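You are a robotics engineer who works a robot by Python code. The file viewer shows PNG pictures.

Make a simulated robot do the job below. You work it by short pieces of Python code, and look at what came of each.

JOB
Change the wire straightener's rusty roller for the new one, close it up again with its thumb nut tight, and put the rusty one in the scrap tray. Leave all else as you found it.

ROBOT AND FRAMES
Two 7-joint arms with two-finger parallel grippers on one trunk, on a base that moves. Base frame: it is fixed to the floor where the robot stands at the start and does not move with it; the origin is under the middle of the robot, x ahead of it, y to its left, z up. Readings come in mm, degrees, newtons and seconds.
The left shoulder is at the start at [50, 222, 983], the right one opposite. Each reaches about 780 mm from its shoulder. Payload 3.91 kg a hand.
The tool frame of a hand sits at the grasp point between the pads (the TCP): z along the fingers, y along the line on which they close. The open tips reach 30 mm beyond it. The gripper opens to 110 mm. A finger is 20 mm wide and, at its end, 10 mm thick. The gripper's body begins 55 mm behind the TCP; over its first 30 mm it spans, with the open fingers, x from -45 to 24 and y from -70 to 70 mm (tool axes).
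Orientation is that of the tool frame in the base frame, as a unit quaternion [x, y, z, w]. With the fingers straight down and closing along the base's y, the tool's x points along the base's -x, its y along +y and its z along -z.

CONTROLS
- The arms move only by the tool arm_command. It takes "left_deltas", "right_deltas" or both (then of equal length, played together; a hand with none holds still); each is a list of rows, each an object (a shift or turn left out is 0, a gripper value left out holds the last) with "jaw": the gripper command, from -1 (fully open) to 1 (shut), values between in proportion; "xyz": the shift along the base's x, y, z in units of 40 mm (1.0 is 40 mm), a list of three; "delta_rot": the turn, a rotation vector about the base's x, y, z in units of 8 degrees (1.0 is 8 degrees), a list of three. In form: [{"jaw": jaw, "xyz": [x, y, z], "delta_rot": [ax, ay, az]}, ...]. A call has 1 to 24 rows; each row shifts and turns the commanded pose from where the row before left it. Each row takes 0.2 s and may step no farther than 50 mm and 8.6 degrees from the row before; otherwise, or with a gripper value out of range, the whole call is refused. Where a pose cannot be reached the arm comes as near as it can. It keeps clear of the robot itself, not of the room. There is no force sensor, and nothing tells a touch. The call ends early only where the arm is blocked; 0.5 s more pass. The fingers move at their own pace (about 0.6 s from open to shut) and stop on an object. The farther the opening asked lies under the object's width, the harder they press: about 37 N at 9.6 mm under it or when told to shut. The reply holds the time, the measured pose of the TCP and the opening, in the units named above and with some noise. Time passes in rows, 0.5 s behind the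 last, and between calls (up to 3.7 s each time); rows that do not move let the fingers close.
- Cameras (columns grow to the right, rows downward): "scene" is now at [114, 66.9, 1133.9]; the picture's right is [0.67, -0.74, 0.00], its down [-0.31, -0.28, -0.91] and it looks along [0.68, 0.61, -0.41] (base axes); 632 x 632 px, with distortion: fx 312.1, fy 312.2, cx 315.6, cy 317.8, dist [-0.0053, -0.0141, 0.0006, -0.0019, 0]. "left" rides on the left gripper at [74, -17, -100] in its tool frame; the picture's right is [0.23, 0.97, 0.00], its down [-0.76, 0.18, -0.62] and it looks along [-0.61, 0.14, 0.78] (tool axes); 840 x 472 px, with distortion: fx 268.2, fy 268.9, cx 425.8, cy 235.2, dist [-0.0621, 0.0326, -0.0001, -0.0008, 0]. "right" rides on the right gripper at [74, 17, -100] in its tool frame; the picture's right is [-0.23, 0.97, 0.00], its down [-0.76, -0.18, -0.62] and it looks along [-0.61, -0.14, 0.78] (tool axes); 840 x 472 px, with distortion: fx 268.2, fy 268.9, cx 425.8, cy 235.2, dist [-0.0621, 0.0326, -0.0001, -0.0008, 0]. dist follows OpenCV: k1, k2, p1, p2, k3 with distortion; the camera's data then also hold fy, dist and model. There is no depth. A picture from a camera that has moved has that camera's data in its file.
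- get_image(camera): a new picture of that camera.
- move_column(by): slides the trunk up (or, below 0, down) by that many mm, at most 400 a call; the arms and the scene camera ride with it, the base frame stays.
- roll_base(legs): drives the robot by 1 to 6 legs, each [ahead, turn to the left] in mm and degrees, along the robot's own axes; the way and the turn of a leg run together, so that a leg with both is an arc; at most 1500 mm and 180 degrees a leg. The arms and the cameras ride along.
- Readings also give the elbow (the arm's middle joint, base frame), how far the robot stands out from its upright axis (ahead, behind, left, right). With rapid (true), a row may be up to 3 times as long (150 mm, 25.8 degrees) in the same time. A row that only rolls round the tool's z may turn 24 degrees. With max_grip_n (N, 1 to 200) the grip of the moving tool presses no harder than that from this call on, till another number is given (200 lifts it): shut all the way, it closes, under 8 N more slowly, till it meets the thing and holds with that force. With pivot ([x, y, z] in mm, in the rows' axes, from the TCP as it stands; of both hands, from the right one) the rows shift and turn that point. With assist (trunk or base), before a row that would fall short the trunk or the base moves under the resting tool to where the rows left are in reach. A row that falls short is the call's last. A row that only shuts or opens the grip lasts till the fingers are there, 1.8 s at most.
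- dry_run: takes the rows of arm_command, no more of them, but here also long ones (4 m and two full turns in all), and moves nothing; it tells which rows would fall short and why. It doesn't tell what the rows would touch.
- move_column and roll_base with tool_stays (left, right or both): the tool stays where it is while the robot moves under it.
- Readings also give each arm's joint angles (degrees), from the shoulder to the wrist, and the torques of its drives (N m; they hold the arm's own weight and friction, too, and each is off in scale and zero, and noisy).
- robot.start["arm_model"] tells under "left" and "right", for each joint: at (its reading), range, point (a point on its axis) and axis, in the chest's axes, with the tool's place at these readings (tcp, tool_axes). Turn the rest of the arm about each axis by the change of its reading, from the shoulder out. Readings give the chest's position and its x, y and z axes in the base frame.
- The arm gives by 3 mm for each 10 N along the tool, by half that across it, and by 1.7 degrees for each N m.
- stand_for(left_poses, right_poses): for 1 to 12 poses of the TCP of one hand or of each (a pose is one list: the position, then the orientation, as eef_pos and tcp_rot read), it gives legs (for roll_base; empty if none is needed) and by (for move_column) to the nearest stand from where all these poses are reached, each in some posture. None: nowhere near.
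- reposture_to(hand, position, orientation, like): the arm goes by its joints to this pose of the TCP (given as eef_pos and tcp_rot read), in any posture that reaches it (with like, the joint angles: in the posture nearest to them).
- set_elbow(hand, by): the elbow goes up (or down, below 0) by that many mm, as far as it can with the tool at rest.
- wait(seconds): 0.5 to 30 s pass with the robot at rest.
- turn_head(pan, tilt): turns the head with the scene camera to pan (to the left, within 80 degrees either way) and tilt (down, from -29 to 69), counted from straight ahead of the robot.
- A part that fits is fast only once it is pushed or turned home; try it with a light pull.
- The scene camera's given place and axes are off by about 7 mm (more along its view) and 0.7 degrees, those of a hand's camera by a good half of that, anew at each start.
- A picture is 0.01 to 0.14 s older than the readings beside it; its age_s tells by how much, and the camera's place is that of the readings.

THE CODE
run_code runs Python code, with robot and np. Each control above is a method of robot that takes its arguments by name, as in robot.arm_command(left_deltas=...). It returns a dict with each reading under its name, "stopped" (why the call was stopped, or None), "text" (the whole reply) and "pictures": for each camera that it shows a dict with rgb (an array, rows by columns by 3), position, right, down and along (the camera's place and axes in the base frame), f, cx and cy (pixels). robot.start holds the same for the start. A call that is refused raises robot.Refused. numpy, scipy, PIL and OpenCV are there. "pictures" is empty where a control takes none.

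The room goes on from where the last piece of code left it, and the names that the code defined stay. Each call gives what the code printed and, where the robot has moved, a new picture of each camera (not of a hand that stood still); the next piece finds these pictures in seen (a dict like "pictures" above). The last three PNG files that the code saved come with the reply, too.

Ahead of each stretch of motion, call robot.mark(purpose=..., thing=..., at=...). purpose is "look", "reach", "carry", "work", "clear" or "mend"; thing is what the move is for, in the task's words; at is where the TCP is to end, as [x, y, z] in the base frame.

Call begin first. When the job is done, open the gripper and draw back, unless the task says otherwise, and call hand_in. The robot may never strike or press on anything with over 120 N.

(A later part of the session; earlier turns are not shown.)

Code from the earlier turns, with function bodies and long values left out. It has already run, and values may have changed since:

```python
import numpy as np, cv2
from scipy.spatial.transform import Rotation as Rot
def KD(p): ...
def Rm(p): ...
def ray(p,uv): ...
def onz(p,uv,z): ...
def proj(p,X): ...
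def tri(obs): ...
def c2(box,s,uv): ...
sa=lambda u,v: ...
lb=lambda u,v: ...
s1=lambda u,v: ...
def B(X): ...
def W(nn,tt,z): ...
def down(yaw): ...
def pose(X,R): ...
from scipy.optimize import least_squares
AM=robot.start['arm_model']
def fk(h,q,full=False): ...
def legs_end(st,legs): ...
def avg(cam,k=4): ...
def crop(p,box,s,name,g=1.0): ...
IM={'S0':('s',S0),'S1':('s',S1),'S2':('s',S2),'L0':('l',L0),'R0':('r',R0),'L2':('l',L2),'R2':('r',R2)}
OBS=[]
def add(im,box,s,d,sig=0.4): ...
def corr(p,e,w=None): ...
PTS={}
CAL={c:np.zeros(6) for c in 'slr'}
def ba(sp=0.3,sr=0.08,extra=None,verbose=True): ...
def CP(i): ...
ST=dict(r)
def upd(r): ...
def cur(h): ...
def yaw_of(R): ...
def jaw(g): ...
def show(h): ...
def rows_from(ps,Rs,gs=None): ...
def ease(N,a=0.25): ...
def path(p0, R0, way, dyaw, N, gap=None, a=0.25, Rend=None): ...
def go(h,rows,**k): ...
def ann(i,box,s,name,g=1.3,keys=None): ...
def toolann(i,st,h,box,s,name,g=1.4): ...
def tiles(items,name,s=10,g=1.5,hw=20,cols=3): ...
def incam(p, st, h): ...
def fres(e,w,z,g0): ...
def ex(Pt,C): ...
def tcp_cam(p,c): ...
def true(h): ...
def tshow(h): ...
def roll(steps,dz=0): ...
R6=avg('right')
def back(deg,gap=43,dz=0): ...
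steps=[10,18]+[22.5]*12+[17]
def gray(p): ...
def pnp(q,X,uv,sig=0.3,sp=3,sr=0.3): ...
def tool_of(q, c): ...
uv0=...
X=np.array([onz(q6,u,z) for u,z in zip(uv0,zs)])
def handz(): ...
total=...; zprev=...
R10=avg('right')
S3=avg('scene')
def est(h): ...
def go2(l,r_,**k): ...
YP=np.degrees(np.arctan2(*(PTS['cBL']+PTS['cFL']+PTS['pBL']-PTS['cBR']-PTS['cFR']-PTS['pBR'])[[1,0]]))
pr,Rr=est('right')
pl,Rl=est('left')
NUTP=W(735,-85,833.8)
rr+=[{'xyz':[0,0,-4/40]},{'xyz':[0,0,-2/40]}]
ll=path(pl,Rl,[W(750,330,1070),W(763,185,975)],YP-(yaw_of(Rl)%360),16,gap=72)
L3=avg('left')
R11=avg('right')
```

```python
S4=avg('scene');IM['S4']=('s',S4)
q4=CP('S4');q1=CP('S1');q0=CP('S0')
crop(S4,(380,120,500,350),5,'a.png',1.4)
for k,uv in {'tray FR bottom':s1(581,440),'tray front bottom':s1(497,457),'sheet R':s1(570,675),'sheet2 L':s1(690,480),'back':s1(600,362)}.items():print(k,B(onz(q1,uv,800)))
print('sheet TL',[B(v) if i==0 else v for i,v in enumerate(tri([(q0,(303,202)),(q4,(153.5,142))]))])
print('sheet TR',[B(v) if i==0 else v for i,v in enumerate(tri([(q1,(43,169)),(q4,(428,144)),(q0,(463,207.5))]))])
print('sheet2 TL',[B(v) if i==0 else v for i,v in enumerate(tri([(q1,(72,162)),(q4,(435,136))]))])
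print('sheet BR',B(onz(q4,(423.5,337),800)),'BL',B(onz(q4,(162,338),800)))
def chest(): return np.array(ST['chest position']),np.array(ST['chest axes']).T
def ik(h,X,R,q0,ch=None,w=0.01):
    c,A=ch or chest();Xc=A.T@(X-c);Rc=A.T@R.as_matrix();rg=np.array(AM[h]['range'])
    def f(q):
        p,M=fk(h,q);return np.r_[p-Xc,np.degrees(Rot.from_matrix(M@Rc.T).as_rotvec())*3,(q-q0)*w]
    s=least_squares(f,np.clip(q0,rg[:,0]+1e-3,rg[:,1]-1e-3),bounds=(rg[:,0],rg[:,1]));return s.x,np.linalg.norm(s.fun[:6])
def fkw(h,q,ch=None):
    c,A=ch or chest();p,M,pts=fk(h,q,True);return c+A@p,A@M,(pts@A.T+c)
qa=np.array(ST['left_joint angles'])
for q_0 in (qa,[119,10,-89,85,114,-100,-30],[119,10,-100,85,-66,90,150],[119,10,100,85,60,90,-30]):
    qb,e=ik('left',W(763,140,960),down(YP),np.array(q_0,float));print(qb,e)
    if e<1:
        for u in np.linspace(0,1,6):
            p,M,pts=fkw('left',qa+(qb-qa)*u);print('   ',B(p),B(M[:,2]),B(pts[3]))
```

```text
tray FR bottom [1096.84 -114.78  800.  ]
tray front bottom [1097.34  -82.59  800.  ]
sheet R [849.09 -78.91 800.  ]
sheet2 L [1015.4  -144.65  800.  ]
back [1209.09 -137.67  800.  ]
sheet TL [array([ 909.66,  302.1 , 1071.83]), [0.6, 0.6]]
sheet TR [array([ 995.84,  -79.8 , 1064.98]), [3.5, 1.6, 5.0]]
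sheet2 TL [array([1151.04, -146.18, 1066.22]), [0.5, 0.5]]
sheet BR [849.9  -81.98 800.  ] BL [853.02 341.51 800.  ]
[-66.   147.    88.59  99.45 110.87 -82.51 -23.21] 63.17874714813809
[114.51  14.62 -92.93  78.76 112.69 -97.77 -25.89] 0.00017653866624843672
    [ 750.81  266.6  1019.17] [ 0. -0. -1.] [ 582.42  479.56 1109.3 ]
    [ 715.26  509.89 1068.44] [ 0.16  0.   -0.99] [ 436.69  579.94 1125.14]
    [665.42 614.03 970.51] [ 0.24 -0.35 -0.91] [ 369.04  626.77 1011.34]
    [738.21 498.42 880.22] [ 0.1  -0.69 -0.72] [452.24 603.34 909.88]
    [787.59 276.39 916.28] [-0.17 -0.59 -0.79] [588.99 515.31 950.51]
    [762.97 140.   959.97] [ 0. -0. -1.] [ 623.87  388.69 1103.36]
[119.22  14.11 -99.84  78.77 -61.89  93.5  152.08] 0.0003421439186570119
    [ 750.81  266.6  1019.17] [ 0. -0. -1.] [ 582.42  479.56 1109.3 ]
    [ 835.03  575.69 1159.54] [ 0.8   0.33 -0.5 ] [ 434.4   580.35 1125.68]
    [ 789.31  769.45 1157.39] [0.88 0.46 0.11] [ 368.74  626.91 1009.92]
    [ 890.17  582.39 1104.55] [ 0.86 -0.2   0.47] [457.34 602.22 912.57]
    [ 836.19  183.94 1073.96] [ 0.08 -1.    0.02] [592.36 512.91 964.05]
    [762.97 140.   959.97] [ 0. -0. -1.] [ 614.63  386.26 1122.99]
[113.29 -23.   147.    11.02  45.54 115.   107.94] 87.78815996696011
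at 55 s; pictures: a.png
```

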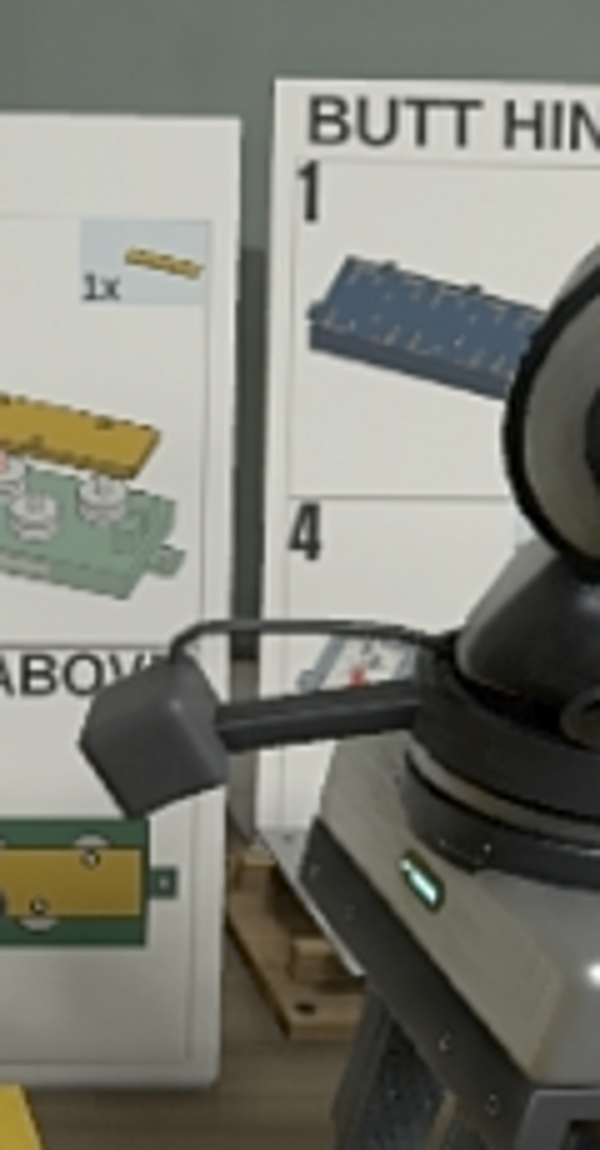

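```python
pr,Rr=est('right');pl,Rl=est('left')
print(B(pr))
rr=path(pr,Rr,[[pr[0],pr[1],833.8]],0,5,Rend=Rr)+[{},{'jaw':jaw(45)},{},{}]
ll=path(pl,Rl,[W(660,490,1060)],40,9)
d=robot.dry_run(left_deltas=ll,right_deltas=rr)['text'];print(d)
assert 'every row' in d
robot.mark(purpose='carry',thing='thumb nut',at=[float(pr[0]),float(pr[1]),833.8])
r=go2(ll,rr);NUT_POSE=est('right');print(B(NUT_POSE[0]))
R12=avg('right');IM['R12']=('r',R12)
ann('R12',(230,0,560,300),4,'a.png',1.5)
```

```text
[734.21 -83.67 857.63]
every row is in reach
left B [ 661.36  490.79 1060.3 ] yaw 177.25 tilt [0.12 0.11] gap 71.9 q [-11.7, 122.7, 37.6, 92.3, 124.7, -108.6, -4.4] tq [6.66, 7.66, 4.92, -3.13, -0.03, -0.05, 0.05] elb [ 403.3   576.17 1145.  ] None
right B [733.79 -82.44 838.4 ] yaw 115.07 tilt [0. 0.] gap 44.9 q [110.2, 47.5, -107.1, 108.0, -77.6, 84.1, -33.1] tq [10.67, -0.93, 6.39, -1.93, 0.14, 0.1, 0.09] elb [ 569.46 -318.16 1051.  ] None
[735.53 -83.91 837.01]
at 57 s; pictures: scene, right, left, a.png
```

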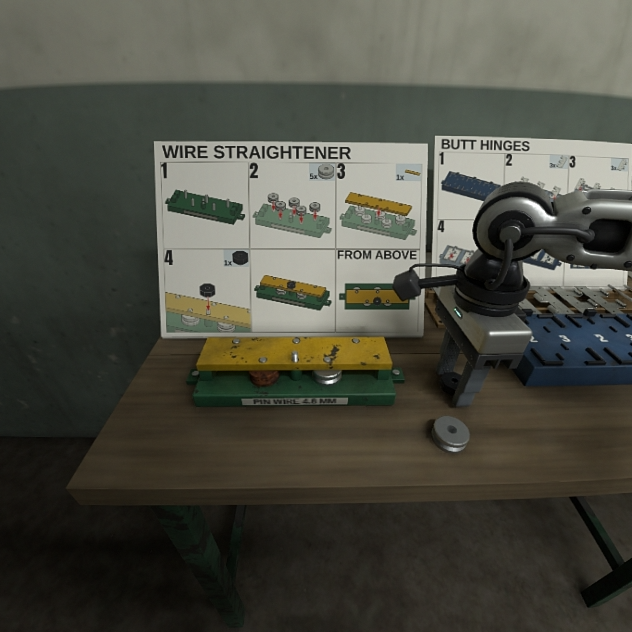

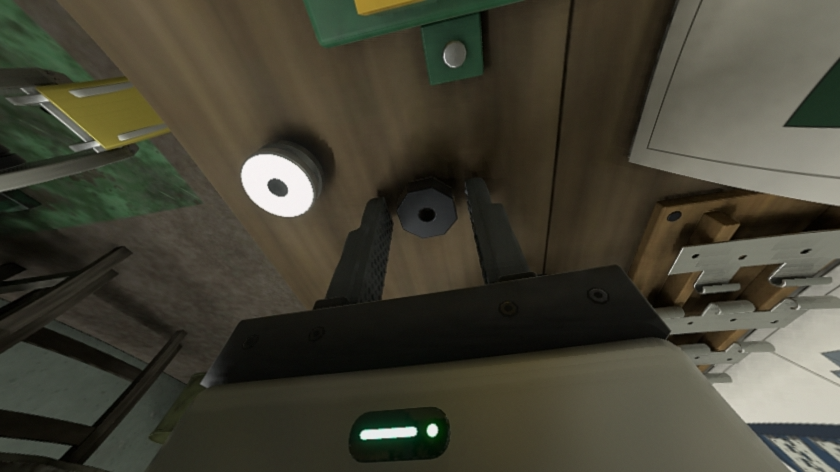

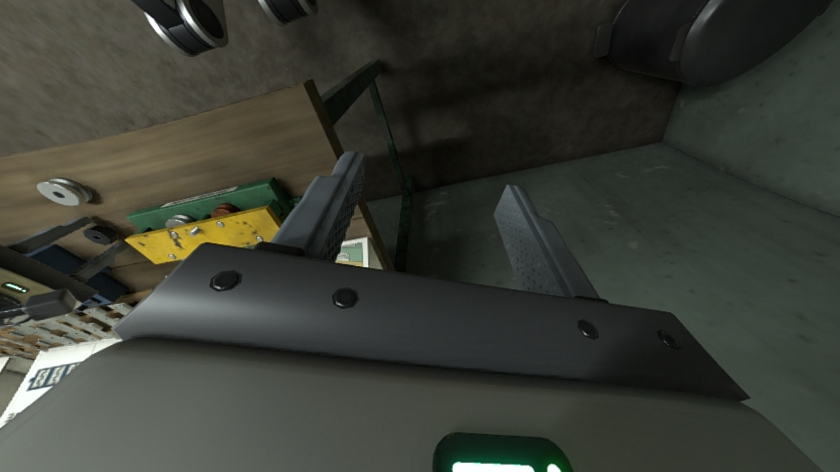

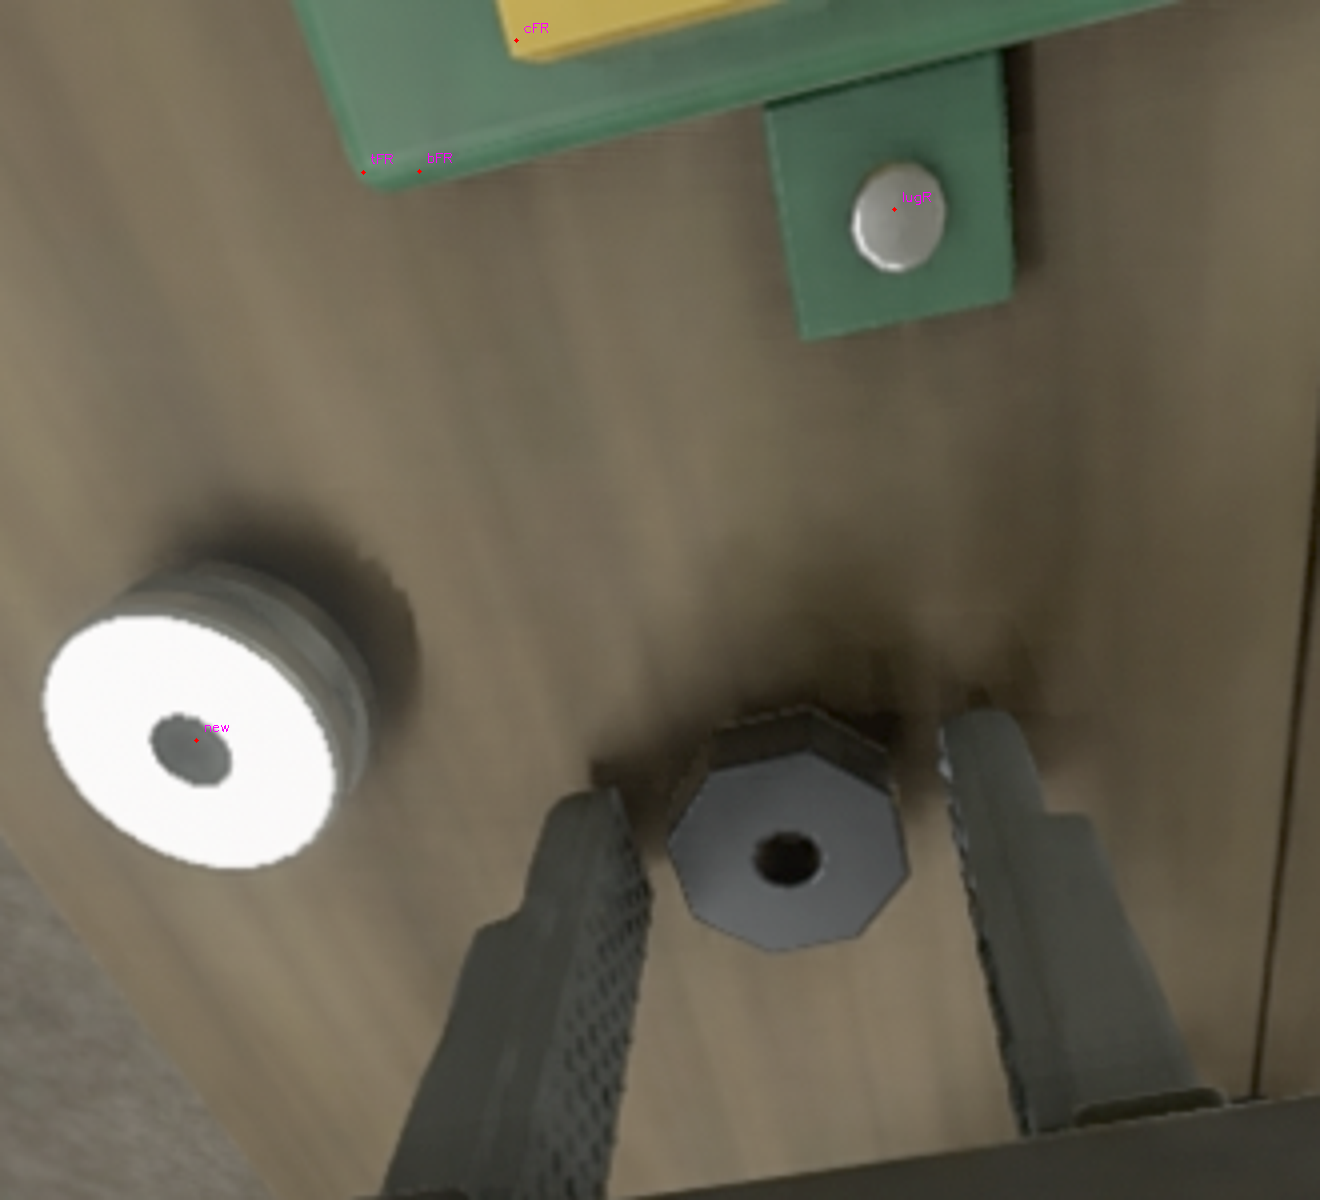

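```python
add('R12',(230,0),4,dict(new=(191,750),lugR=(899,217),cFR=(511,54),nutB=(788,859)))
PTS['nutB']=onz(CP('R12'),c2((230,0),4,(788,859)),818);print(B(PTS['nutB']))
PC=(PTS['cBL']+PTS['cBR']+PTS['cFL']+PTS['cFR'])/4;print(B(PC))
pr,Rr=est('right')
robot.mark(purpose='reach',thing='top plate',at=[float(PC[0]),float(PC[1]),870.5])
rr=path(pr,Rr,[pr+[0,0,110],W(755,60,950),[PC[0],PC[1],945],[PC[0],PC[1],900]],YP-yaw_of(Rr),11)
for x in rr[2:]:x['jaw']=jaw(68)
d=robot.dry_run(right_deltas=rr)['text'];print(d)
assert 'every row' in d
r=go('right',rr);tshow('right')
R13=avg('right');IM['R13']=('r',R13)
ann('R13',(290,0,570,280),4,'a.png',1.3)
```

```text
[736.22 -85.08 818.  ]
[762.6  123.2  849.81]
every row is in reach
right B [761.7  123.19 897.4 ] yaw 112.84 tilt [-0.03  0.16] gap 68.2 q [112.1, 9.1, -100.5, 79.5, -67.3, 87.5, -20.9] tq [12.26, 2.54, 5.96, -2.42, 0.06, -0.02, 0.08] elb [ 639.23 -139.9  1091.4 ] None
  true [763.09 123.62 897.51] yaw 112.89 [-0.01  0.15]
at 59 s; pictures: scene, right, a.png
```

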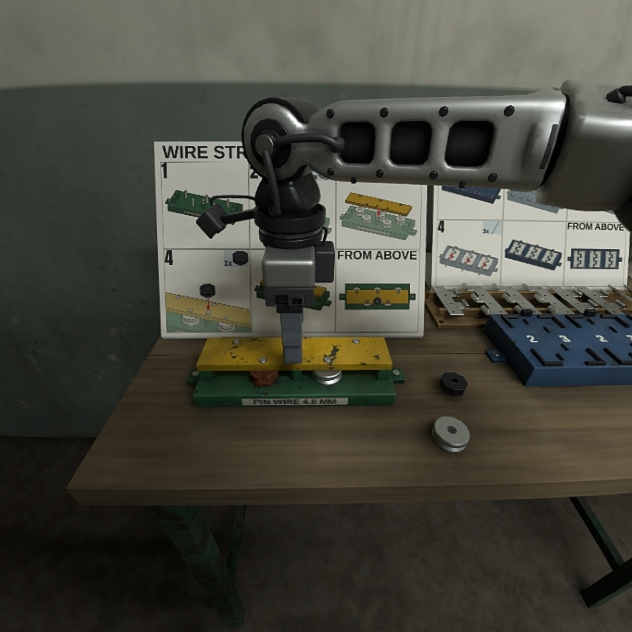

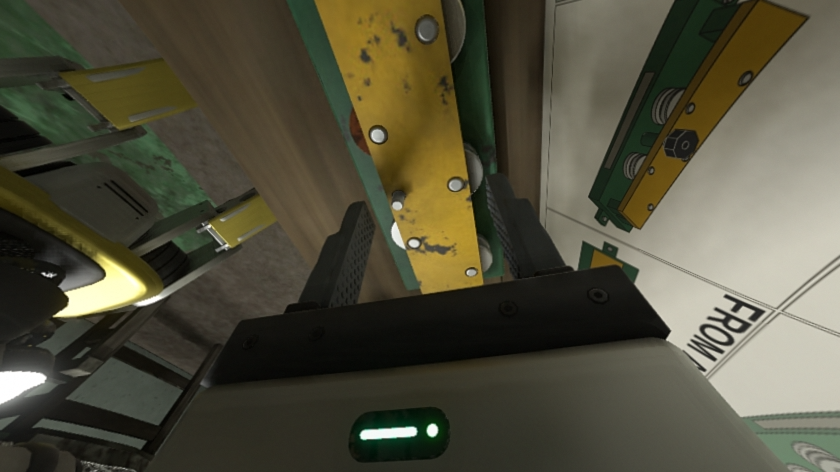

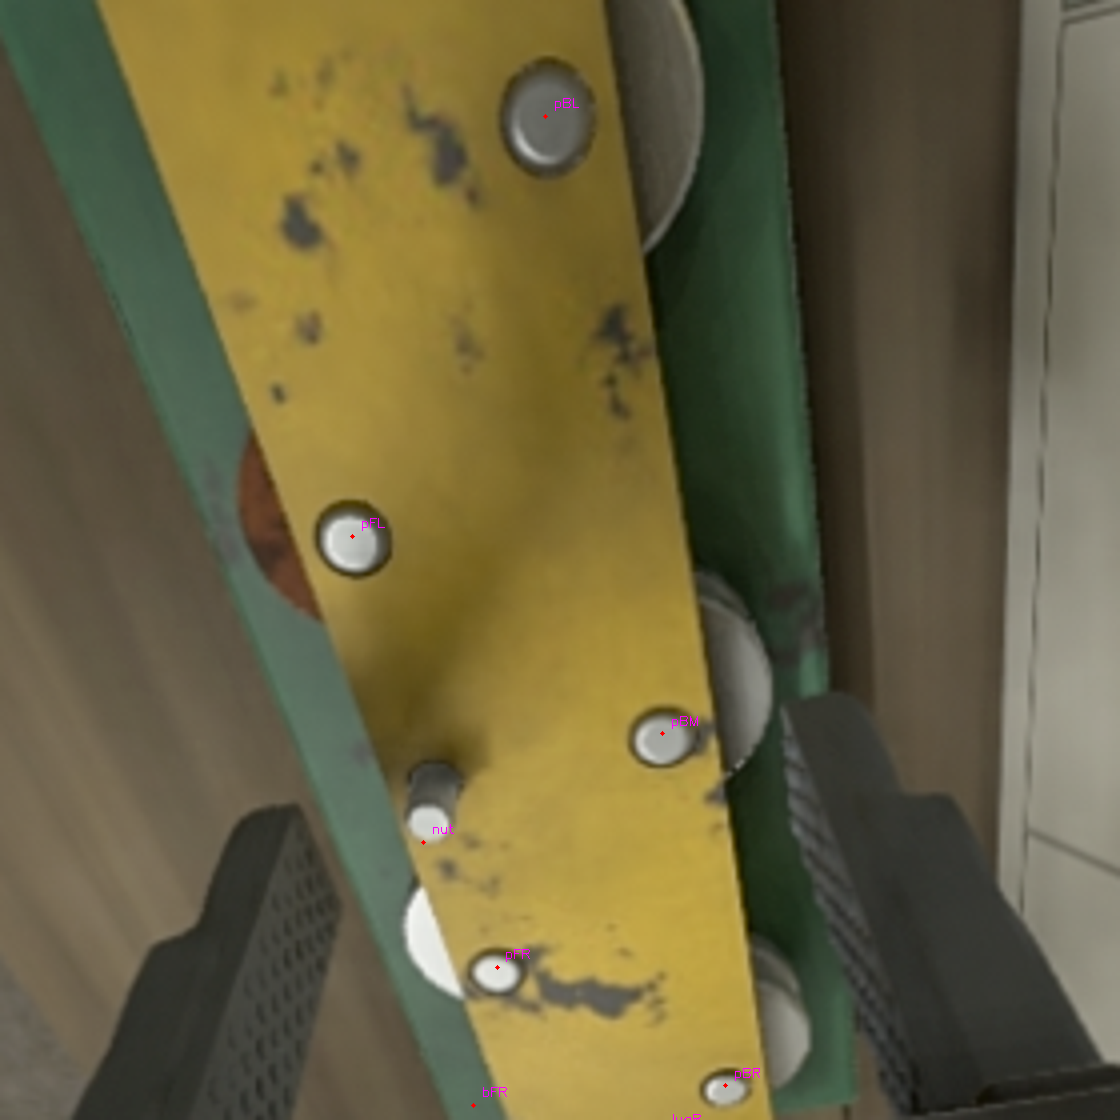

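```python
from scipy.ndimage import map_coordinates, gaussian_filter1d
def samp(q,Xs,ch):
    uv=np.atleast_2d(proj(q,Xs.reshape(-1,3)));return map_coordinates(ch,[uv[:,1],uv[:,0]],order=3,mode='nearest').reshape(Xs.shape[:-1])
def chan(p,kind):
    a=p['rgb'].astype(float)
    return {'y':a[...,0]-a[...,2],'g':a.mean(2),'r':a[...,0]-a[...,1],'b':a[...,2]}[kind]
def circ(q,c,r0,kind,sign,dr=1.5,arc=(0,360),ex_=np.array([1.,0,0]),ey_=np.array([0,1.,0]),fixr=False,it=3):
    ch=chan(q,kind);c=np.array(c,float);an=np.radians(np.arange(arc[0],arc[1],6));r=r0
    U=np.cos(an)[:,None]*ex_+np.sin(an)[:,None]*ey_
    for _ in range(it):
        rs=np.linspace(r-dr,r+dr,61);v=samp(q,c+U[:,None,:]*rs[None,:,None],ch)
        g=gaussian_filter1d(v,2.5,axis=1,order=1);g=np.abs(g) if sign==0 else g*sign
        k=g.argmax(1);w=g.max(1);ok=(k>0)&(k<60)&(w>0.25*np.median(w))
        E=np.c_[np.cos(an),np.sin(an)][ok]*rs[k][ok,None]
        s=least_squares(lambda x:np.linalg.norm(E-x[:2],axis=1)-(r0 if fixr else x[2]),[0,0,r],loss='cauchy',f_scale=0.15)
        c=c+s.x[0]*ex_+s.x[1]*ey_;r=r0 if fixr else s.x[2]
    return c,r,float(np.median(np.abs(s.fun)))
PINS=['pFL','pFR','pBL','pBM','pBR']
q=CP('R13')
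for k in PINS:
    c,rr_,e=circ(q,PTS[k],4.8,'y',1);print(k,B(c),rr_,e);OBS.append(('R13',k,tuple(proj(q,c)),0.2))
OBS.append(('R13','stud',c2((290,0),4,(428,823)),0.4))
add('R3',(265,30),4,dict(stud=(673,369)))
for nm in('R5','R6','R10'):
    q=CP(nm)
    for k in ('pFR','pBR'):
        c,rr_,e=circ(q,PTS[k],4.8,'y',1);print(nm,k,B(c),rr_,e);OBS.append((nm,k,tuple(proj(q,c)),0.25))
add('R5',(330,120),5,dict(nut=(486,487)))
add('R11',(0,0),1,dict(new=(296,169),lugR=(452,48.5)),0.6)
OBS[:]=[o for o in OBS if o[1]!='nutB']
ba(sp=0.8,sr=0.08,extra=ex)
a,R=tool_of(CP('R13'),'r');print(B(a),yaw_of(R),np.degrees(B(R.as_matrix()[:,2])))
```

```text
pFL [744.37 162.74 849.7 ] 5.405165720424211 0.04954651208373484
pFR [743.78  82.05 849.71] 5.2415365340253155 0.41136729784852655
pBL [782.07 202.7  849.68] 5.531957451556055 0.053670632044372724
pBM [781.21 122.08 849.7 ] 5.3055266149250375 0.09593800086740822
pBR [780.5   41.69 849.69] 5.126943378875246 0.05439122911046734
R5 pFR [743.42  83.17 849.71] 5.411350106699141 0.15971086148904234
R5 pBR [780.3   42.66 849.69] 5.437527970857679 0.04632540336656987
R6 pFR [743.74  82.85 849.71] 5.406746943348067 0.17216740324073765
R6 pBR [780.85  42.41 849.69] 5.371131209694013 0.047459504372152406
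R10 pFR [743.46  82.64 849.71] 5.459072836879415 0.09907739569589591
R10 pBR [780.67  41.94 849.69] 5.3046123925620705 0.050146252365268484
s [ 0.57  0.91  7.66  0.12  0.45 -0.2 ] [1.81 1.94 1.22 0.26 0.23 0.12]
l [-1.56  1.4   7.33 -0.17  0.09  0.13] [1.58 1.66 2.14 0.22 0.19 0.18]
r [-0.06 -2.13 -6.92  0.15 -0.02 -0.16] [0.3  0.33 0.28 0.12 0.1  0.08]
bFL [713.73 247.15 801.01] [0.62 0.6  0.91]
bFR [712.02  -1.12 801.  ] [0.81 0.54 0.91]
cBL [789.48 243.38 850.5 ] [0.5  0.55 0.63]
cBR [787.71   2.64 850.52] [0.46 0.4  0.63]
cFL [736.64 243.53 850.49] [0.5  0.53 0.63]
cFR [735.22   2.93 850.5 ] [0.4  0.39 0.63]
lugL [763.38 260.29 809.3 ] [0.68 0.67 0.89]
lugR [761.74 -14.26 809.28] [0.5  0.4  0.89]
new [663.28 -52.61 816.77] [0.45 0.53 0.72]
nut [743.8  122.97 868.67] [0.36 0.38 0.65]
pBL [781.66 202.93 850.31] [0.4  0.46 0.62]
pBM [780.88 122.63 850.33] [0.37 0.35 0.61]
pBR [780.18  42.47 850.33] [0.4  0.33 0.61]
pFL [744.13 163.11 850.32] [0.36 0.37 0.61]
pFR [743.42  82.82 850.32] [0.33 0.31 0.61]
stud [743.81 123.11 862.44] [0.39 0.51 0.99]
tFL [714.45 247.56 820.61] [0.52 0.55 0.77]
tFR [712.46  -0.59 820.64] [0.49 0.49 0.77]
L0 rms 0.57 [ 0.93 -0.34  0.54  0.05 -0.05 -0.27] []
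L2 rms 0.57 [ 0.33  0.04 -0.14  0.02 -0.    0.  ] []
R0 rms 0.09 [ 1.22 -0.22  1.26  0.02 -0.18 -0.05] []
R10 rms 0.39 [ 0.27  0.26 -0.4   0.01  0.01 -0.  ] []
R11 rms 0.54 [ 0.56 -0.07  0.43 -0.01 -0.01 -0.02] []
R12 rms 0.26 [-0.39  0.47 -0.84  0.01  0.01  0.01] []
R13 rms 0.36 [-0.45  0.01 -0.04 -0.    0.01  0.01] []
R2 rms 0.71 [-0.49 -0.41  0.26 -0.05  0.03 -0.  ] []
R3 rms 0.36 [-0.69 -0.18  0.55  0.02  0.03  0.04] []
R4 rms 0.7 [ 0.37  0.02  0.14  0.03  0.01 -0.04] []
R5 rms 0.29 [ 0.25 -0.1   0.01 -0.01 -0.02  0.02] []
R6 rms 0.36 [ 0.03 -0.07  0.01  0.    0.01 -0.02] []
S0 rms 0.59 [ 1.14 -0.54 -1.89 -0.08  0.06 -0.1 ] []
S1 rms 0.29 [-0.95  0.3  -0.76  0.09  0.09 -0.13] []
S2 rms 0.67 [ 0.09  0.05 -0.02 -0.01 -0.01 -0.  ] []
[762.68 123.81 897.47] 112.89631918102417 [ -0.02   0.15 -57.3 ]
at 59 s; pictures: none, as the robot has not moved
```

```python
PC=(PTS['cBL']+PTS['cBR']+PTS['cFL']+PTS['cFR'])/4
YP=np.degrees(np.arctan2(*(PTS['pBL']-PTS['pBR'])[[1,0]]+(PTS['pFL']-PTS['pFR'])[[1,0]]));print(YP,B(PC))
rr=path(a,R,[[PC[0],PC[1],890],[PC[0],PC[1],871.0]],YP-yaw_of(R),4)+[{'jaw':1}]
r=go('right',rr);tshow('right')
R14=avg('right');IM['R14']=('r',R14)
ann('R14',(290,0,570,280),4,'a.png',1.3)
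crop(avg('scene'),(240,310,350,400),10,'b.png',1.6)
```

```text
112.97607410526815 [762.26 123.12 850.5 ]
right B [760.18 121.45 872.5 ] yaw 112.75 tilt [ 0.03 -0.16] gap 53.1 q [110.9, 9.1, -103.2, 81.2, -68.1, 84.4, -20.3] tq [12.67, 1.66, 5.72, -3.16, 0.18, 0.26, 0.06] elb [ 643.37 -136.9  1088.4 ] None
  true [761.36 121.63 871.89] yaw 112.88 [-0.  -0.3]
at 61 s; pictures: scene, right, a.png, b.png
```

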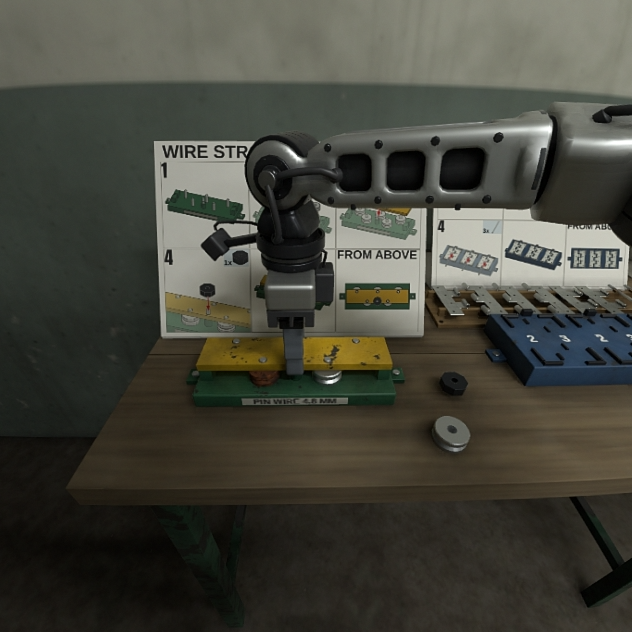

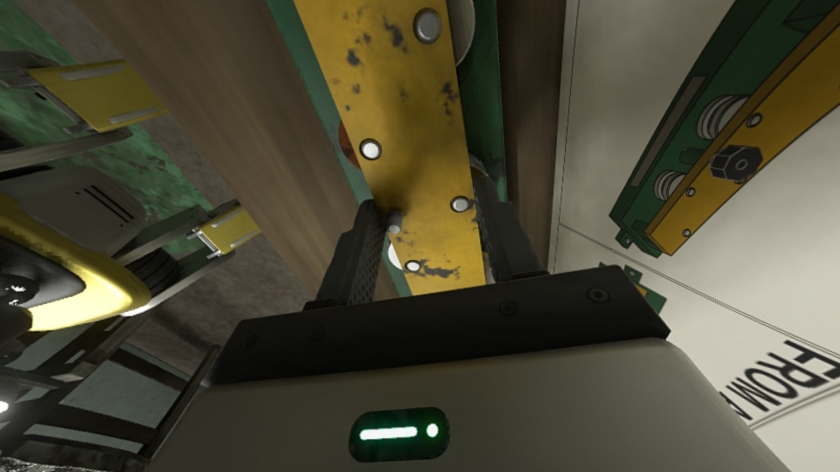

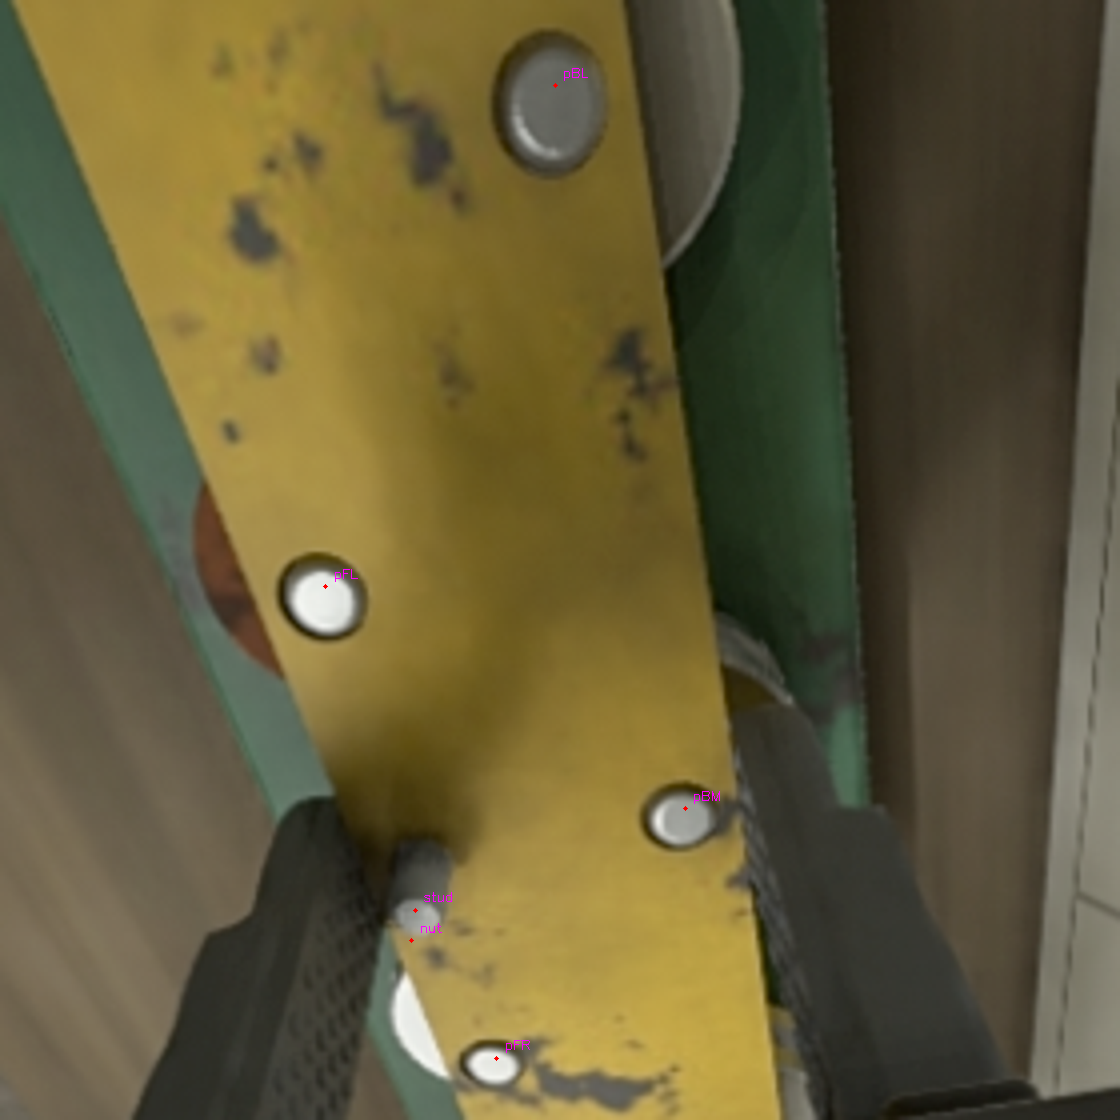

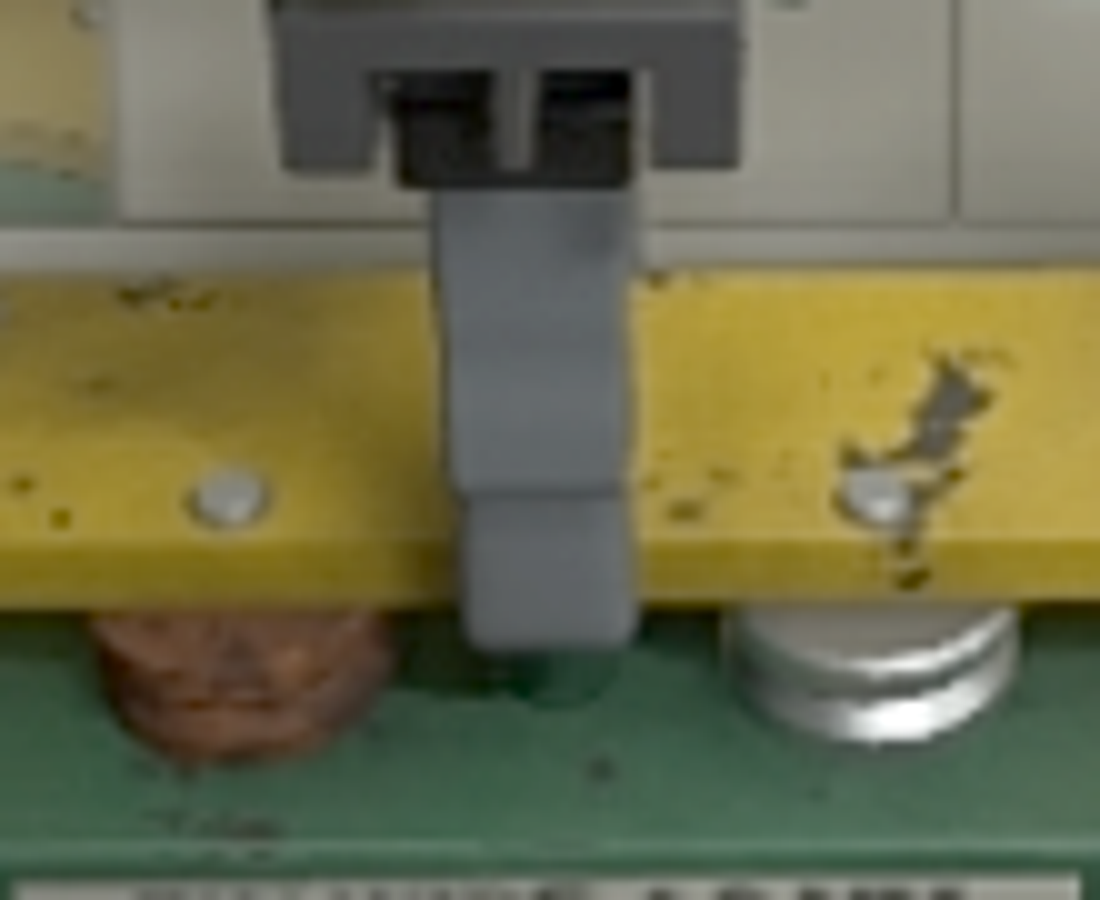

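```python
def plate_pose(nm,keys=('pFL','pBL','pBM','pFR')):
    q=corr(IM[nm][1],CAL['r']);uv=[proj(q,circ(q,PTS[k],5.4,'y',1,dr=2.5)[0]) for k in keys]
    q2,s=pnp(q,np.array([PTS[k] for k in keys]),np.array(uv),sig=0.2,sr=0.1);return q2,np.array(uv),s
q14,uv14,s=plate_pose('R14');a14,R14t=tool_of(q14,'r');print(B(a14),yaw_of(R14t),s.fun)
robot.mark(purpose='carry',thing='top plate',at=[float(v) for v in W(657,123,822)])
r=go('right',[{'xyz':[0,0,d/40]} for d in (2,4,6,8,8,6)]);tshow('right')
R15=avg('right');IM['R15']=('r',R15)
ann('R15',(290,0,570,280),4,'a.png',1.3)
crop(avg('scene'),(180,290,420,420),6,'b.png',1.6)
```

```text
[762.34 122.91 872.02] 112.94978370296849 [-0.52  0.57  0.17 -0.27 -0.49  0.51  1.92 -1.26  0.1   0.48  0.07  0.64  0.08  0.67]
right B [761.35 122.9  907.3 ] yaw 112.84 tilt [ 0.06 -0.32] gap 53.1 q [113.6, 8.6, -100.9, 78.7, -65.8, 88.3, -21.5] tq [13.71, 3.05, 6.87, -3.36, 0.12, 0.08, 0.07] elb [ 637.06 -134.37 1097.9 ] None
  true [761.78 123.95 906.41] yaw 112.81 [ 0.05 -0.25]
at 63 s; pictures: scene, right, a.png, b.png
```

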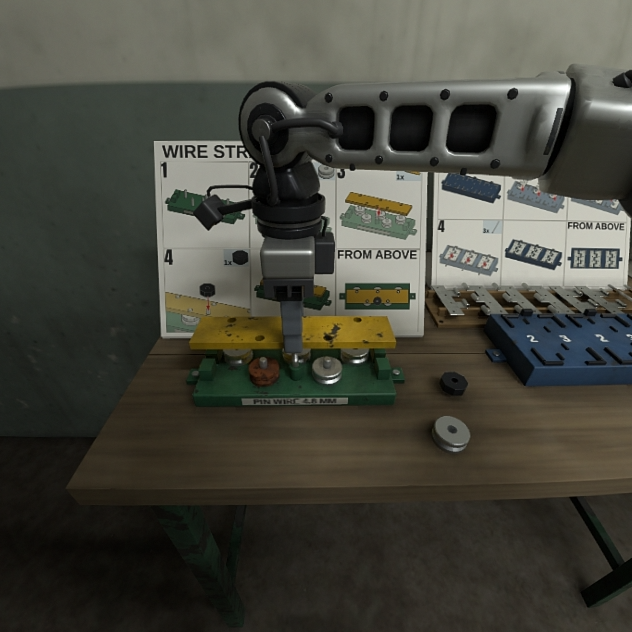

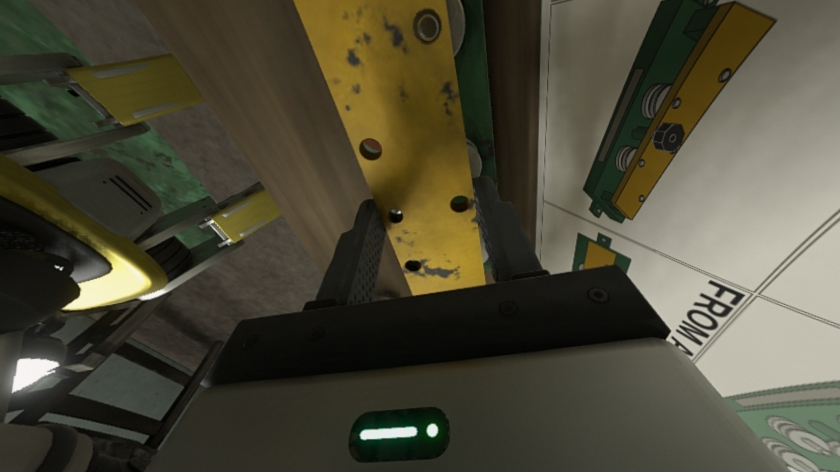

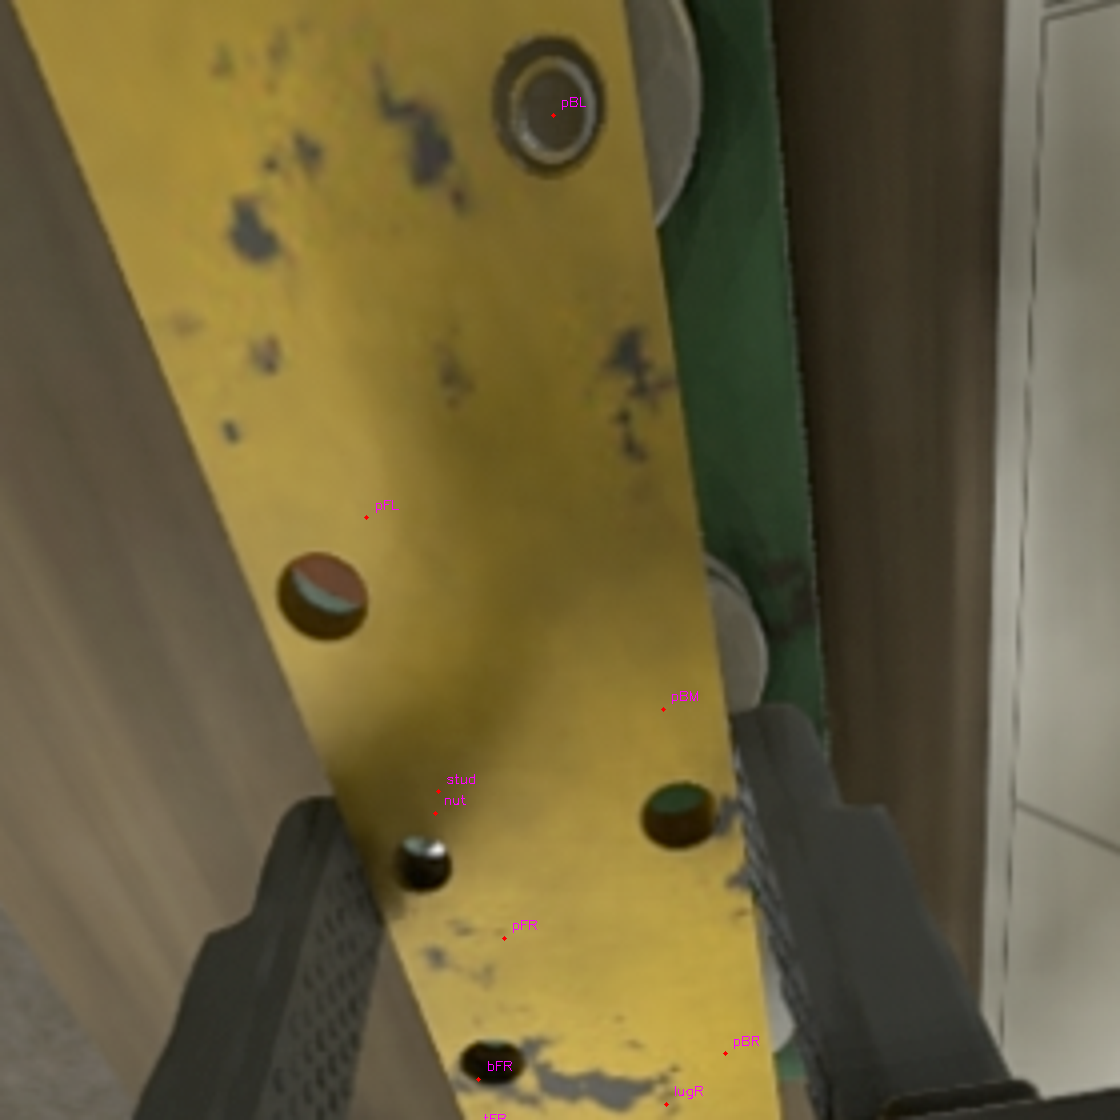

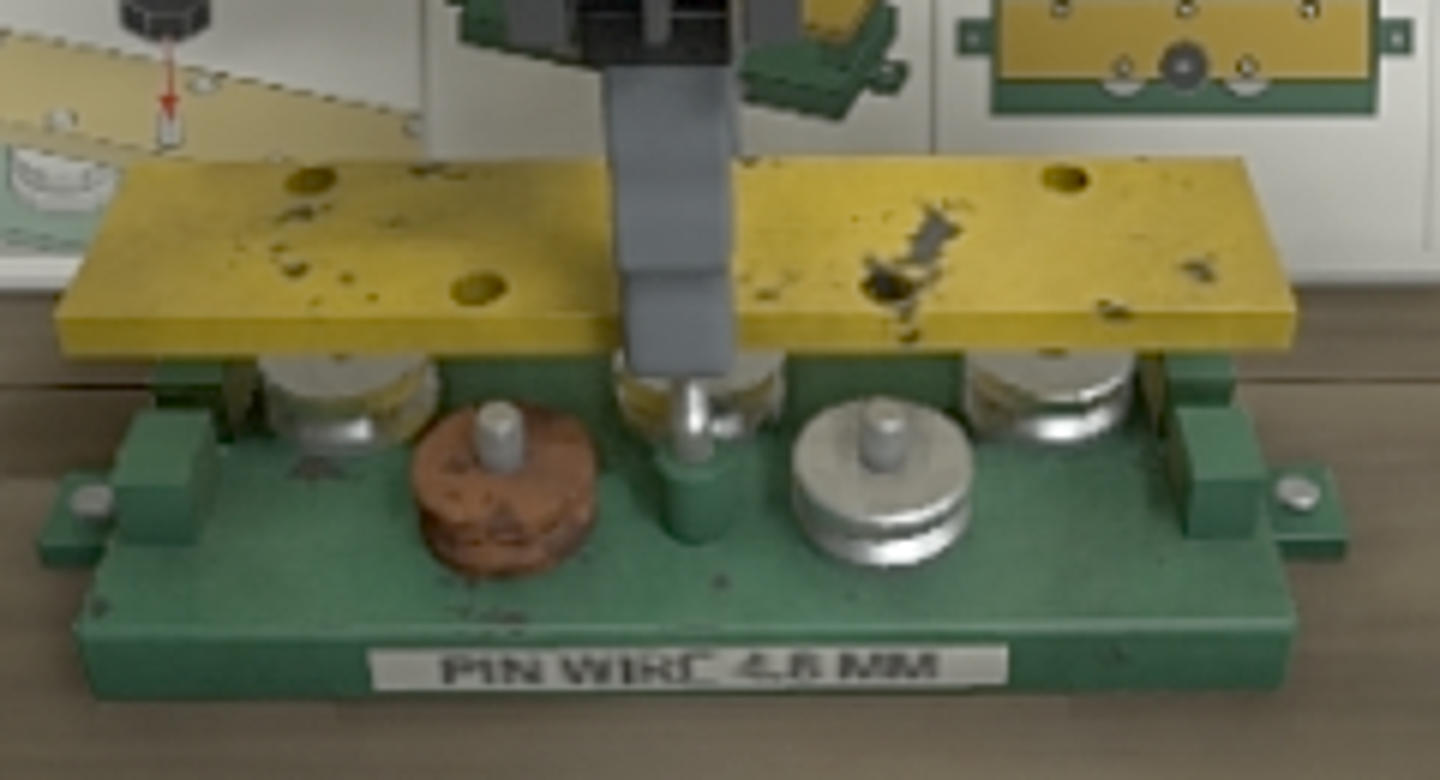

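```python
pr,Rr=est('right');print(B(pr))
rr=path(pr,Rr,[W(690,123,920),W(650,123,925),W(657,123,890),W(657,123,837)],0,9,Rend=Rr)+[{'xyz':[0,0,-3.5/40]},{'xyz':[0,0,-2/40]}]
P_=pr+np.cumsum([np.array(x['xyz'])*40 for x in rr],0);print(np.array([B(p) for p in P_]))
d=robot.dry_run(right_deltas=rr)['text'];print(d)
assert 'every row' in d
r=go('right',rr);tshow('right')
R16=avg('right');IM['R16']=('r',R16)
ann('R16',(290,0,700,280),3,'a.png',1.3)
crop(avg('scene'),(160,320,440,490),5,'b.png',1.6)
```

```text
[761.65 123.64 906.68]
[[753.25 123.57 908.22]
 [734.8  123.42 911.41]
 [712.07 123.26 914.43]
 [689.18 123.13 914.91]
 [667.93 123.04 907.35]
 [658.16 123.   887.12]
 [656.74 123.   864.26]
 [656.94 123.   845.54]
 [657.   123.   837.  ]
 [657.   123.   833.5 ]
 [657.   123.   831.5 ]]
every row is in reach
right B [656.08 122.55 832.5 ] yaw 112.75 tilt [ 0.03 -0.16] gap 53.1 q [112.1, 12.7, -104.4, 107.2, -71.6, 75.6, 0.6] tq [10.57, 2.92, 6.27, -2.52, 0.14, 0.12, 0.03] elb [ 636.52 -158.67 1086.1 ] None
  true [656.51 122.47 830.78] yaw 112.88 [ 0.1  -0.24]
at 65 s; pictures: scene, right, a.png, b.png
```

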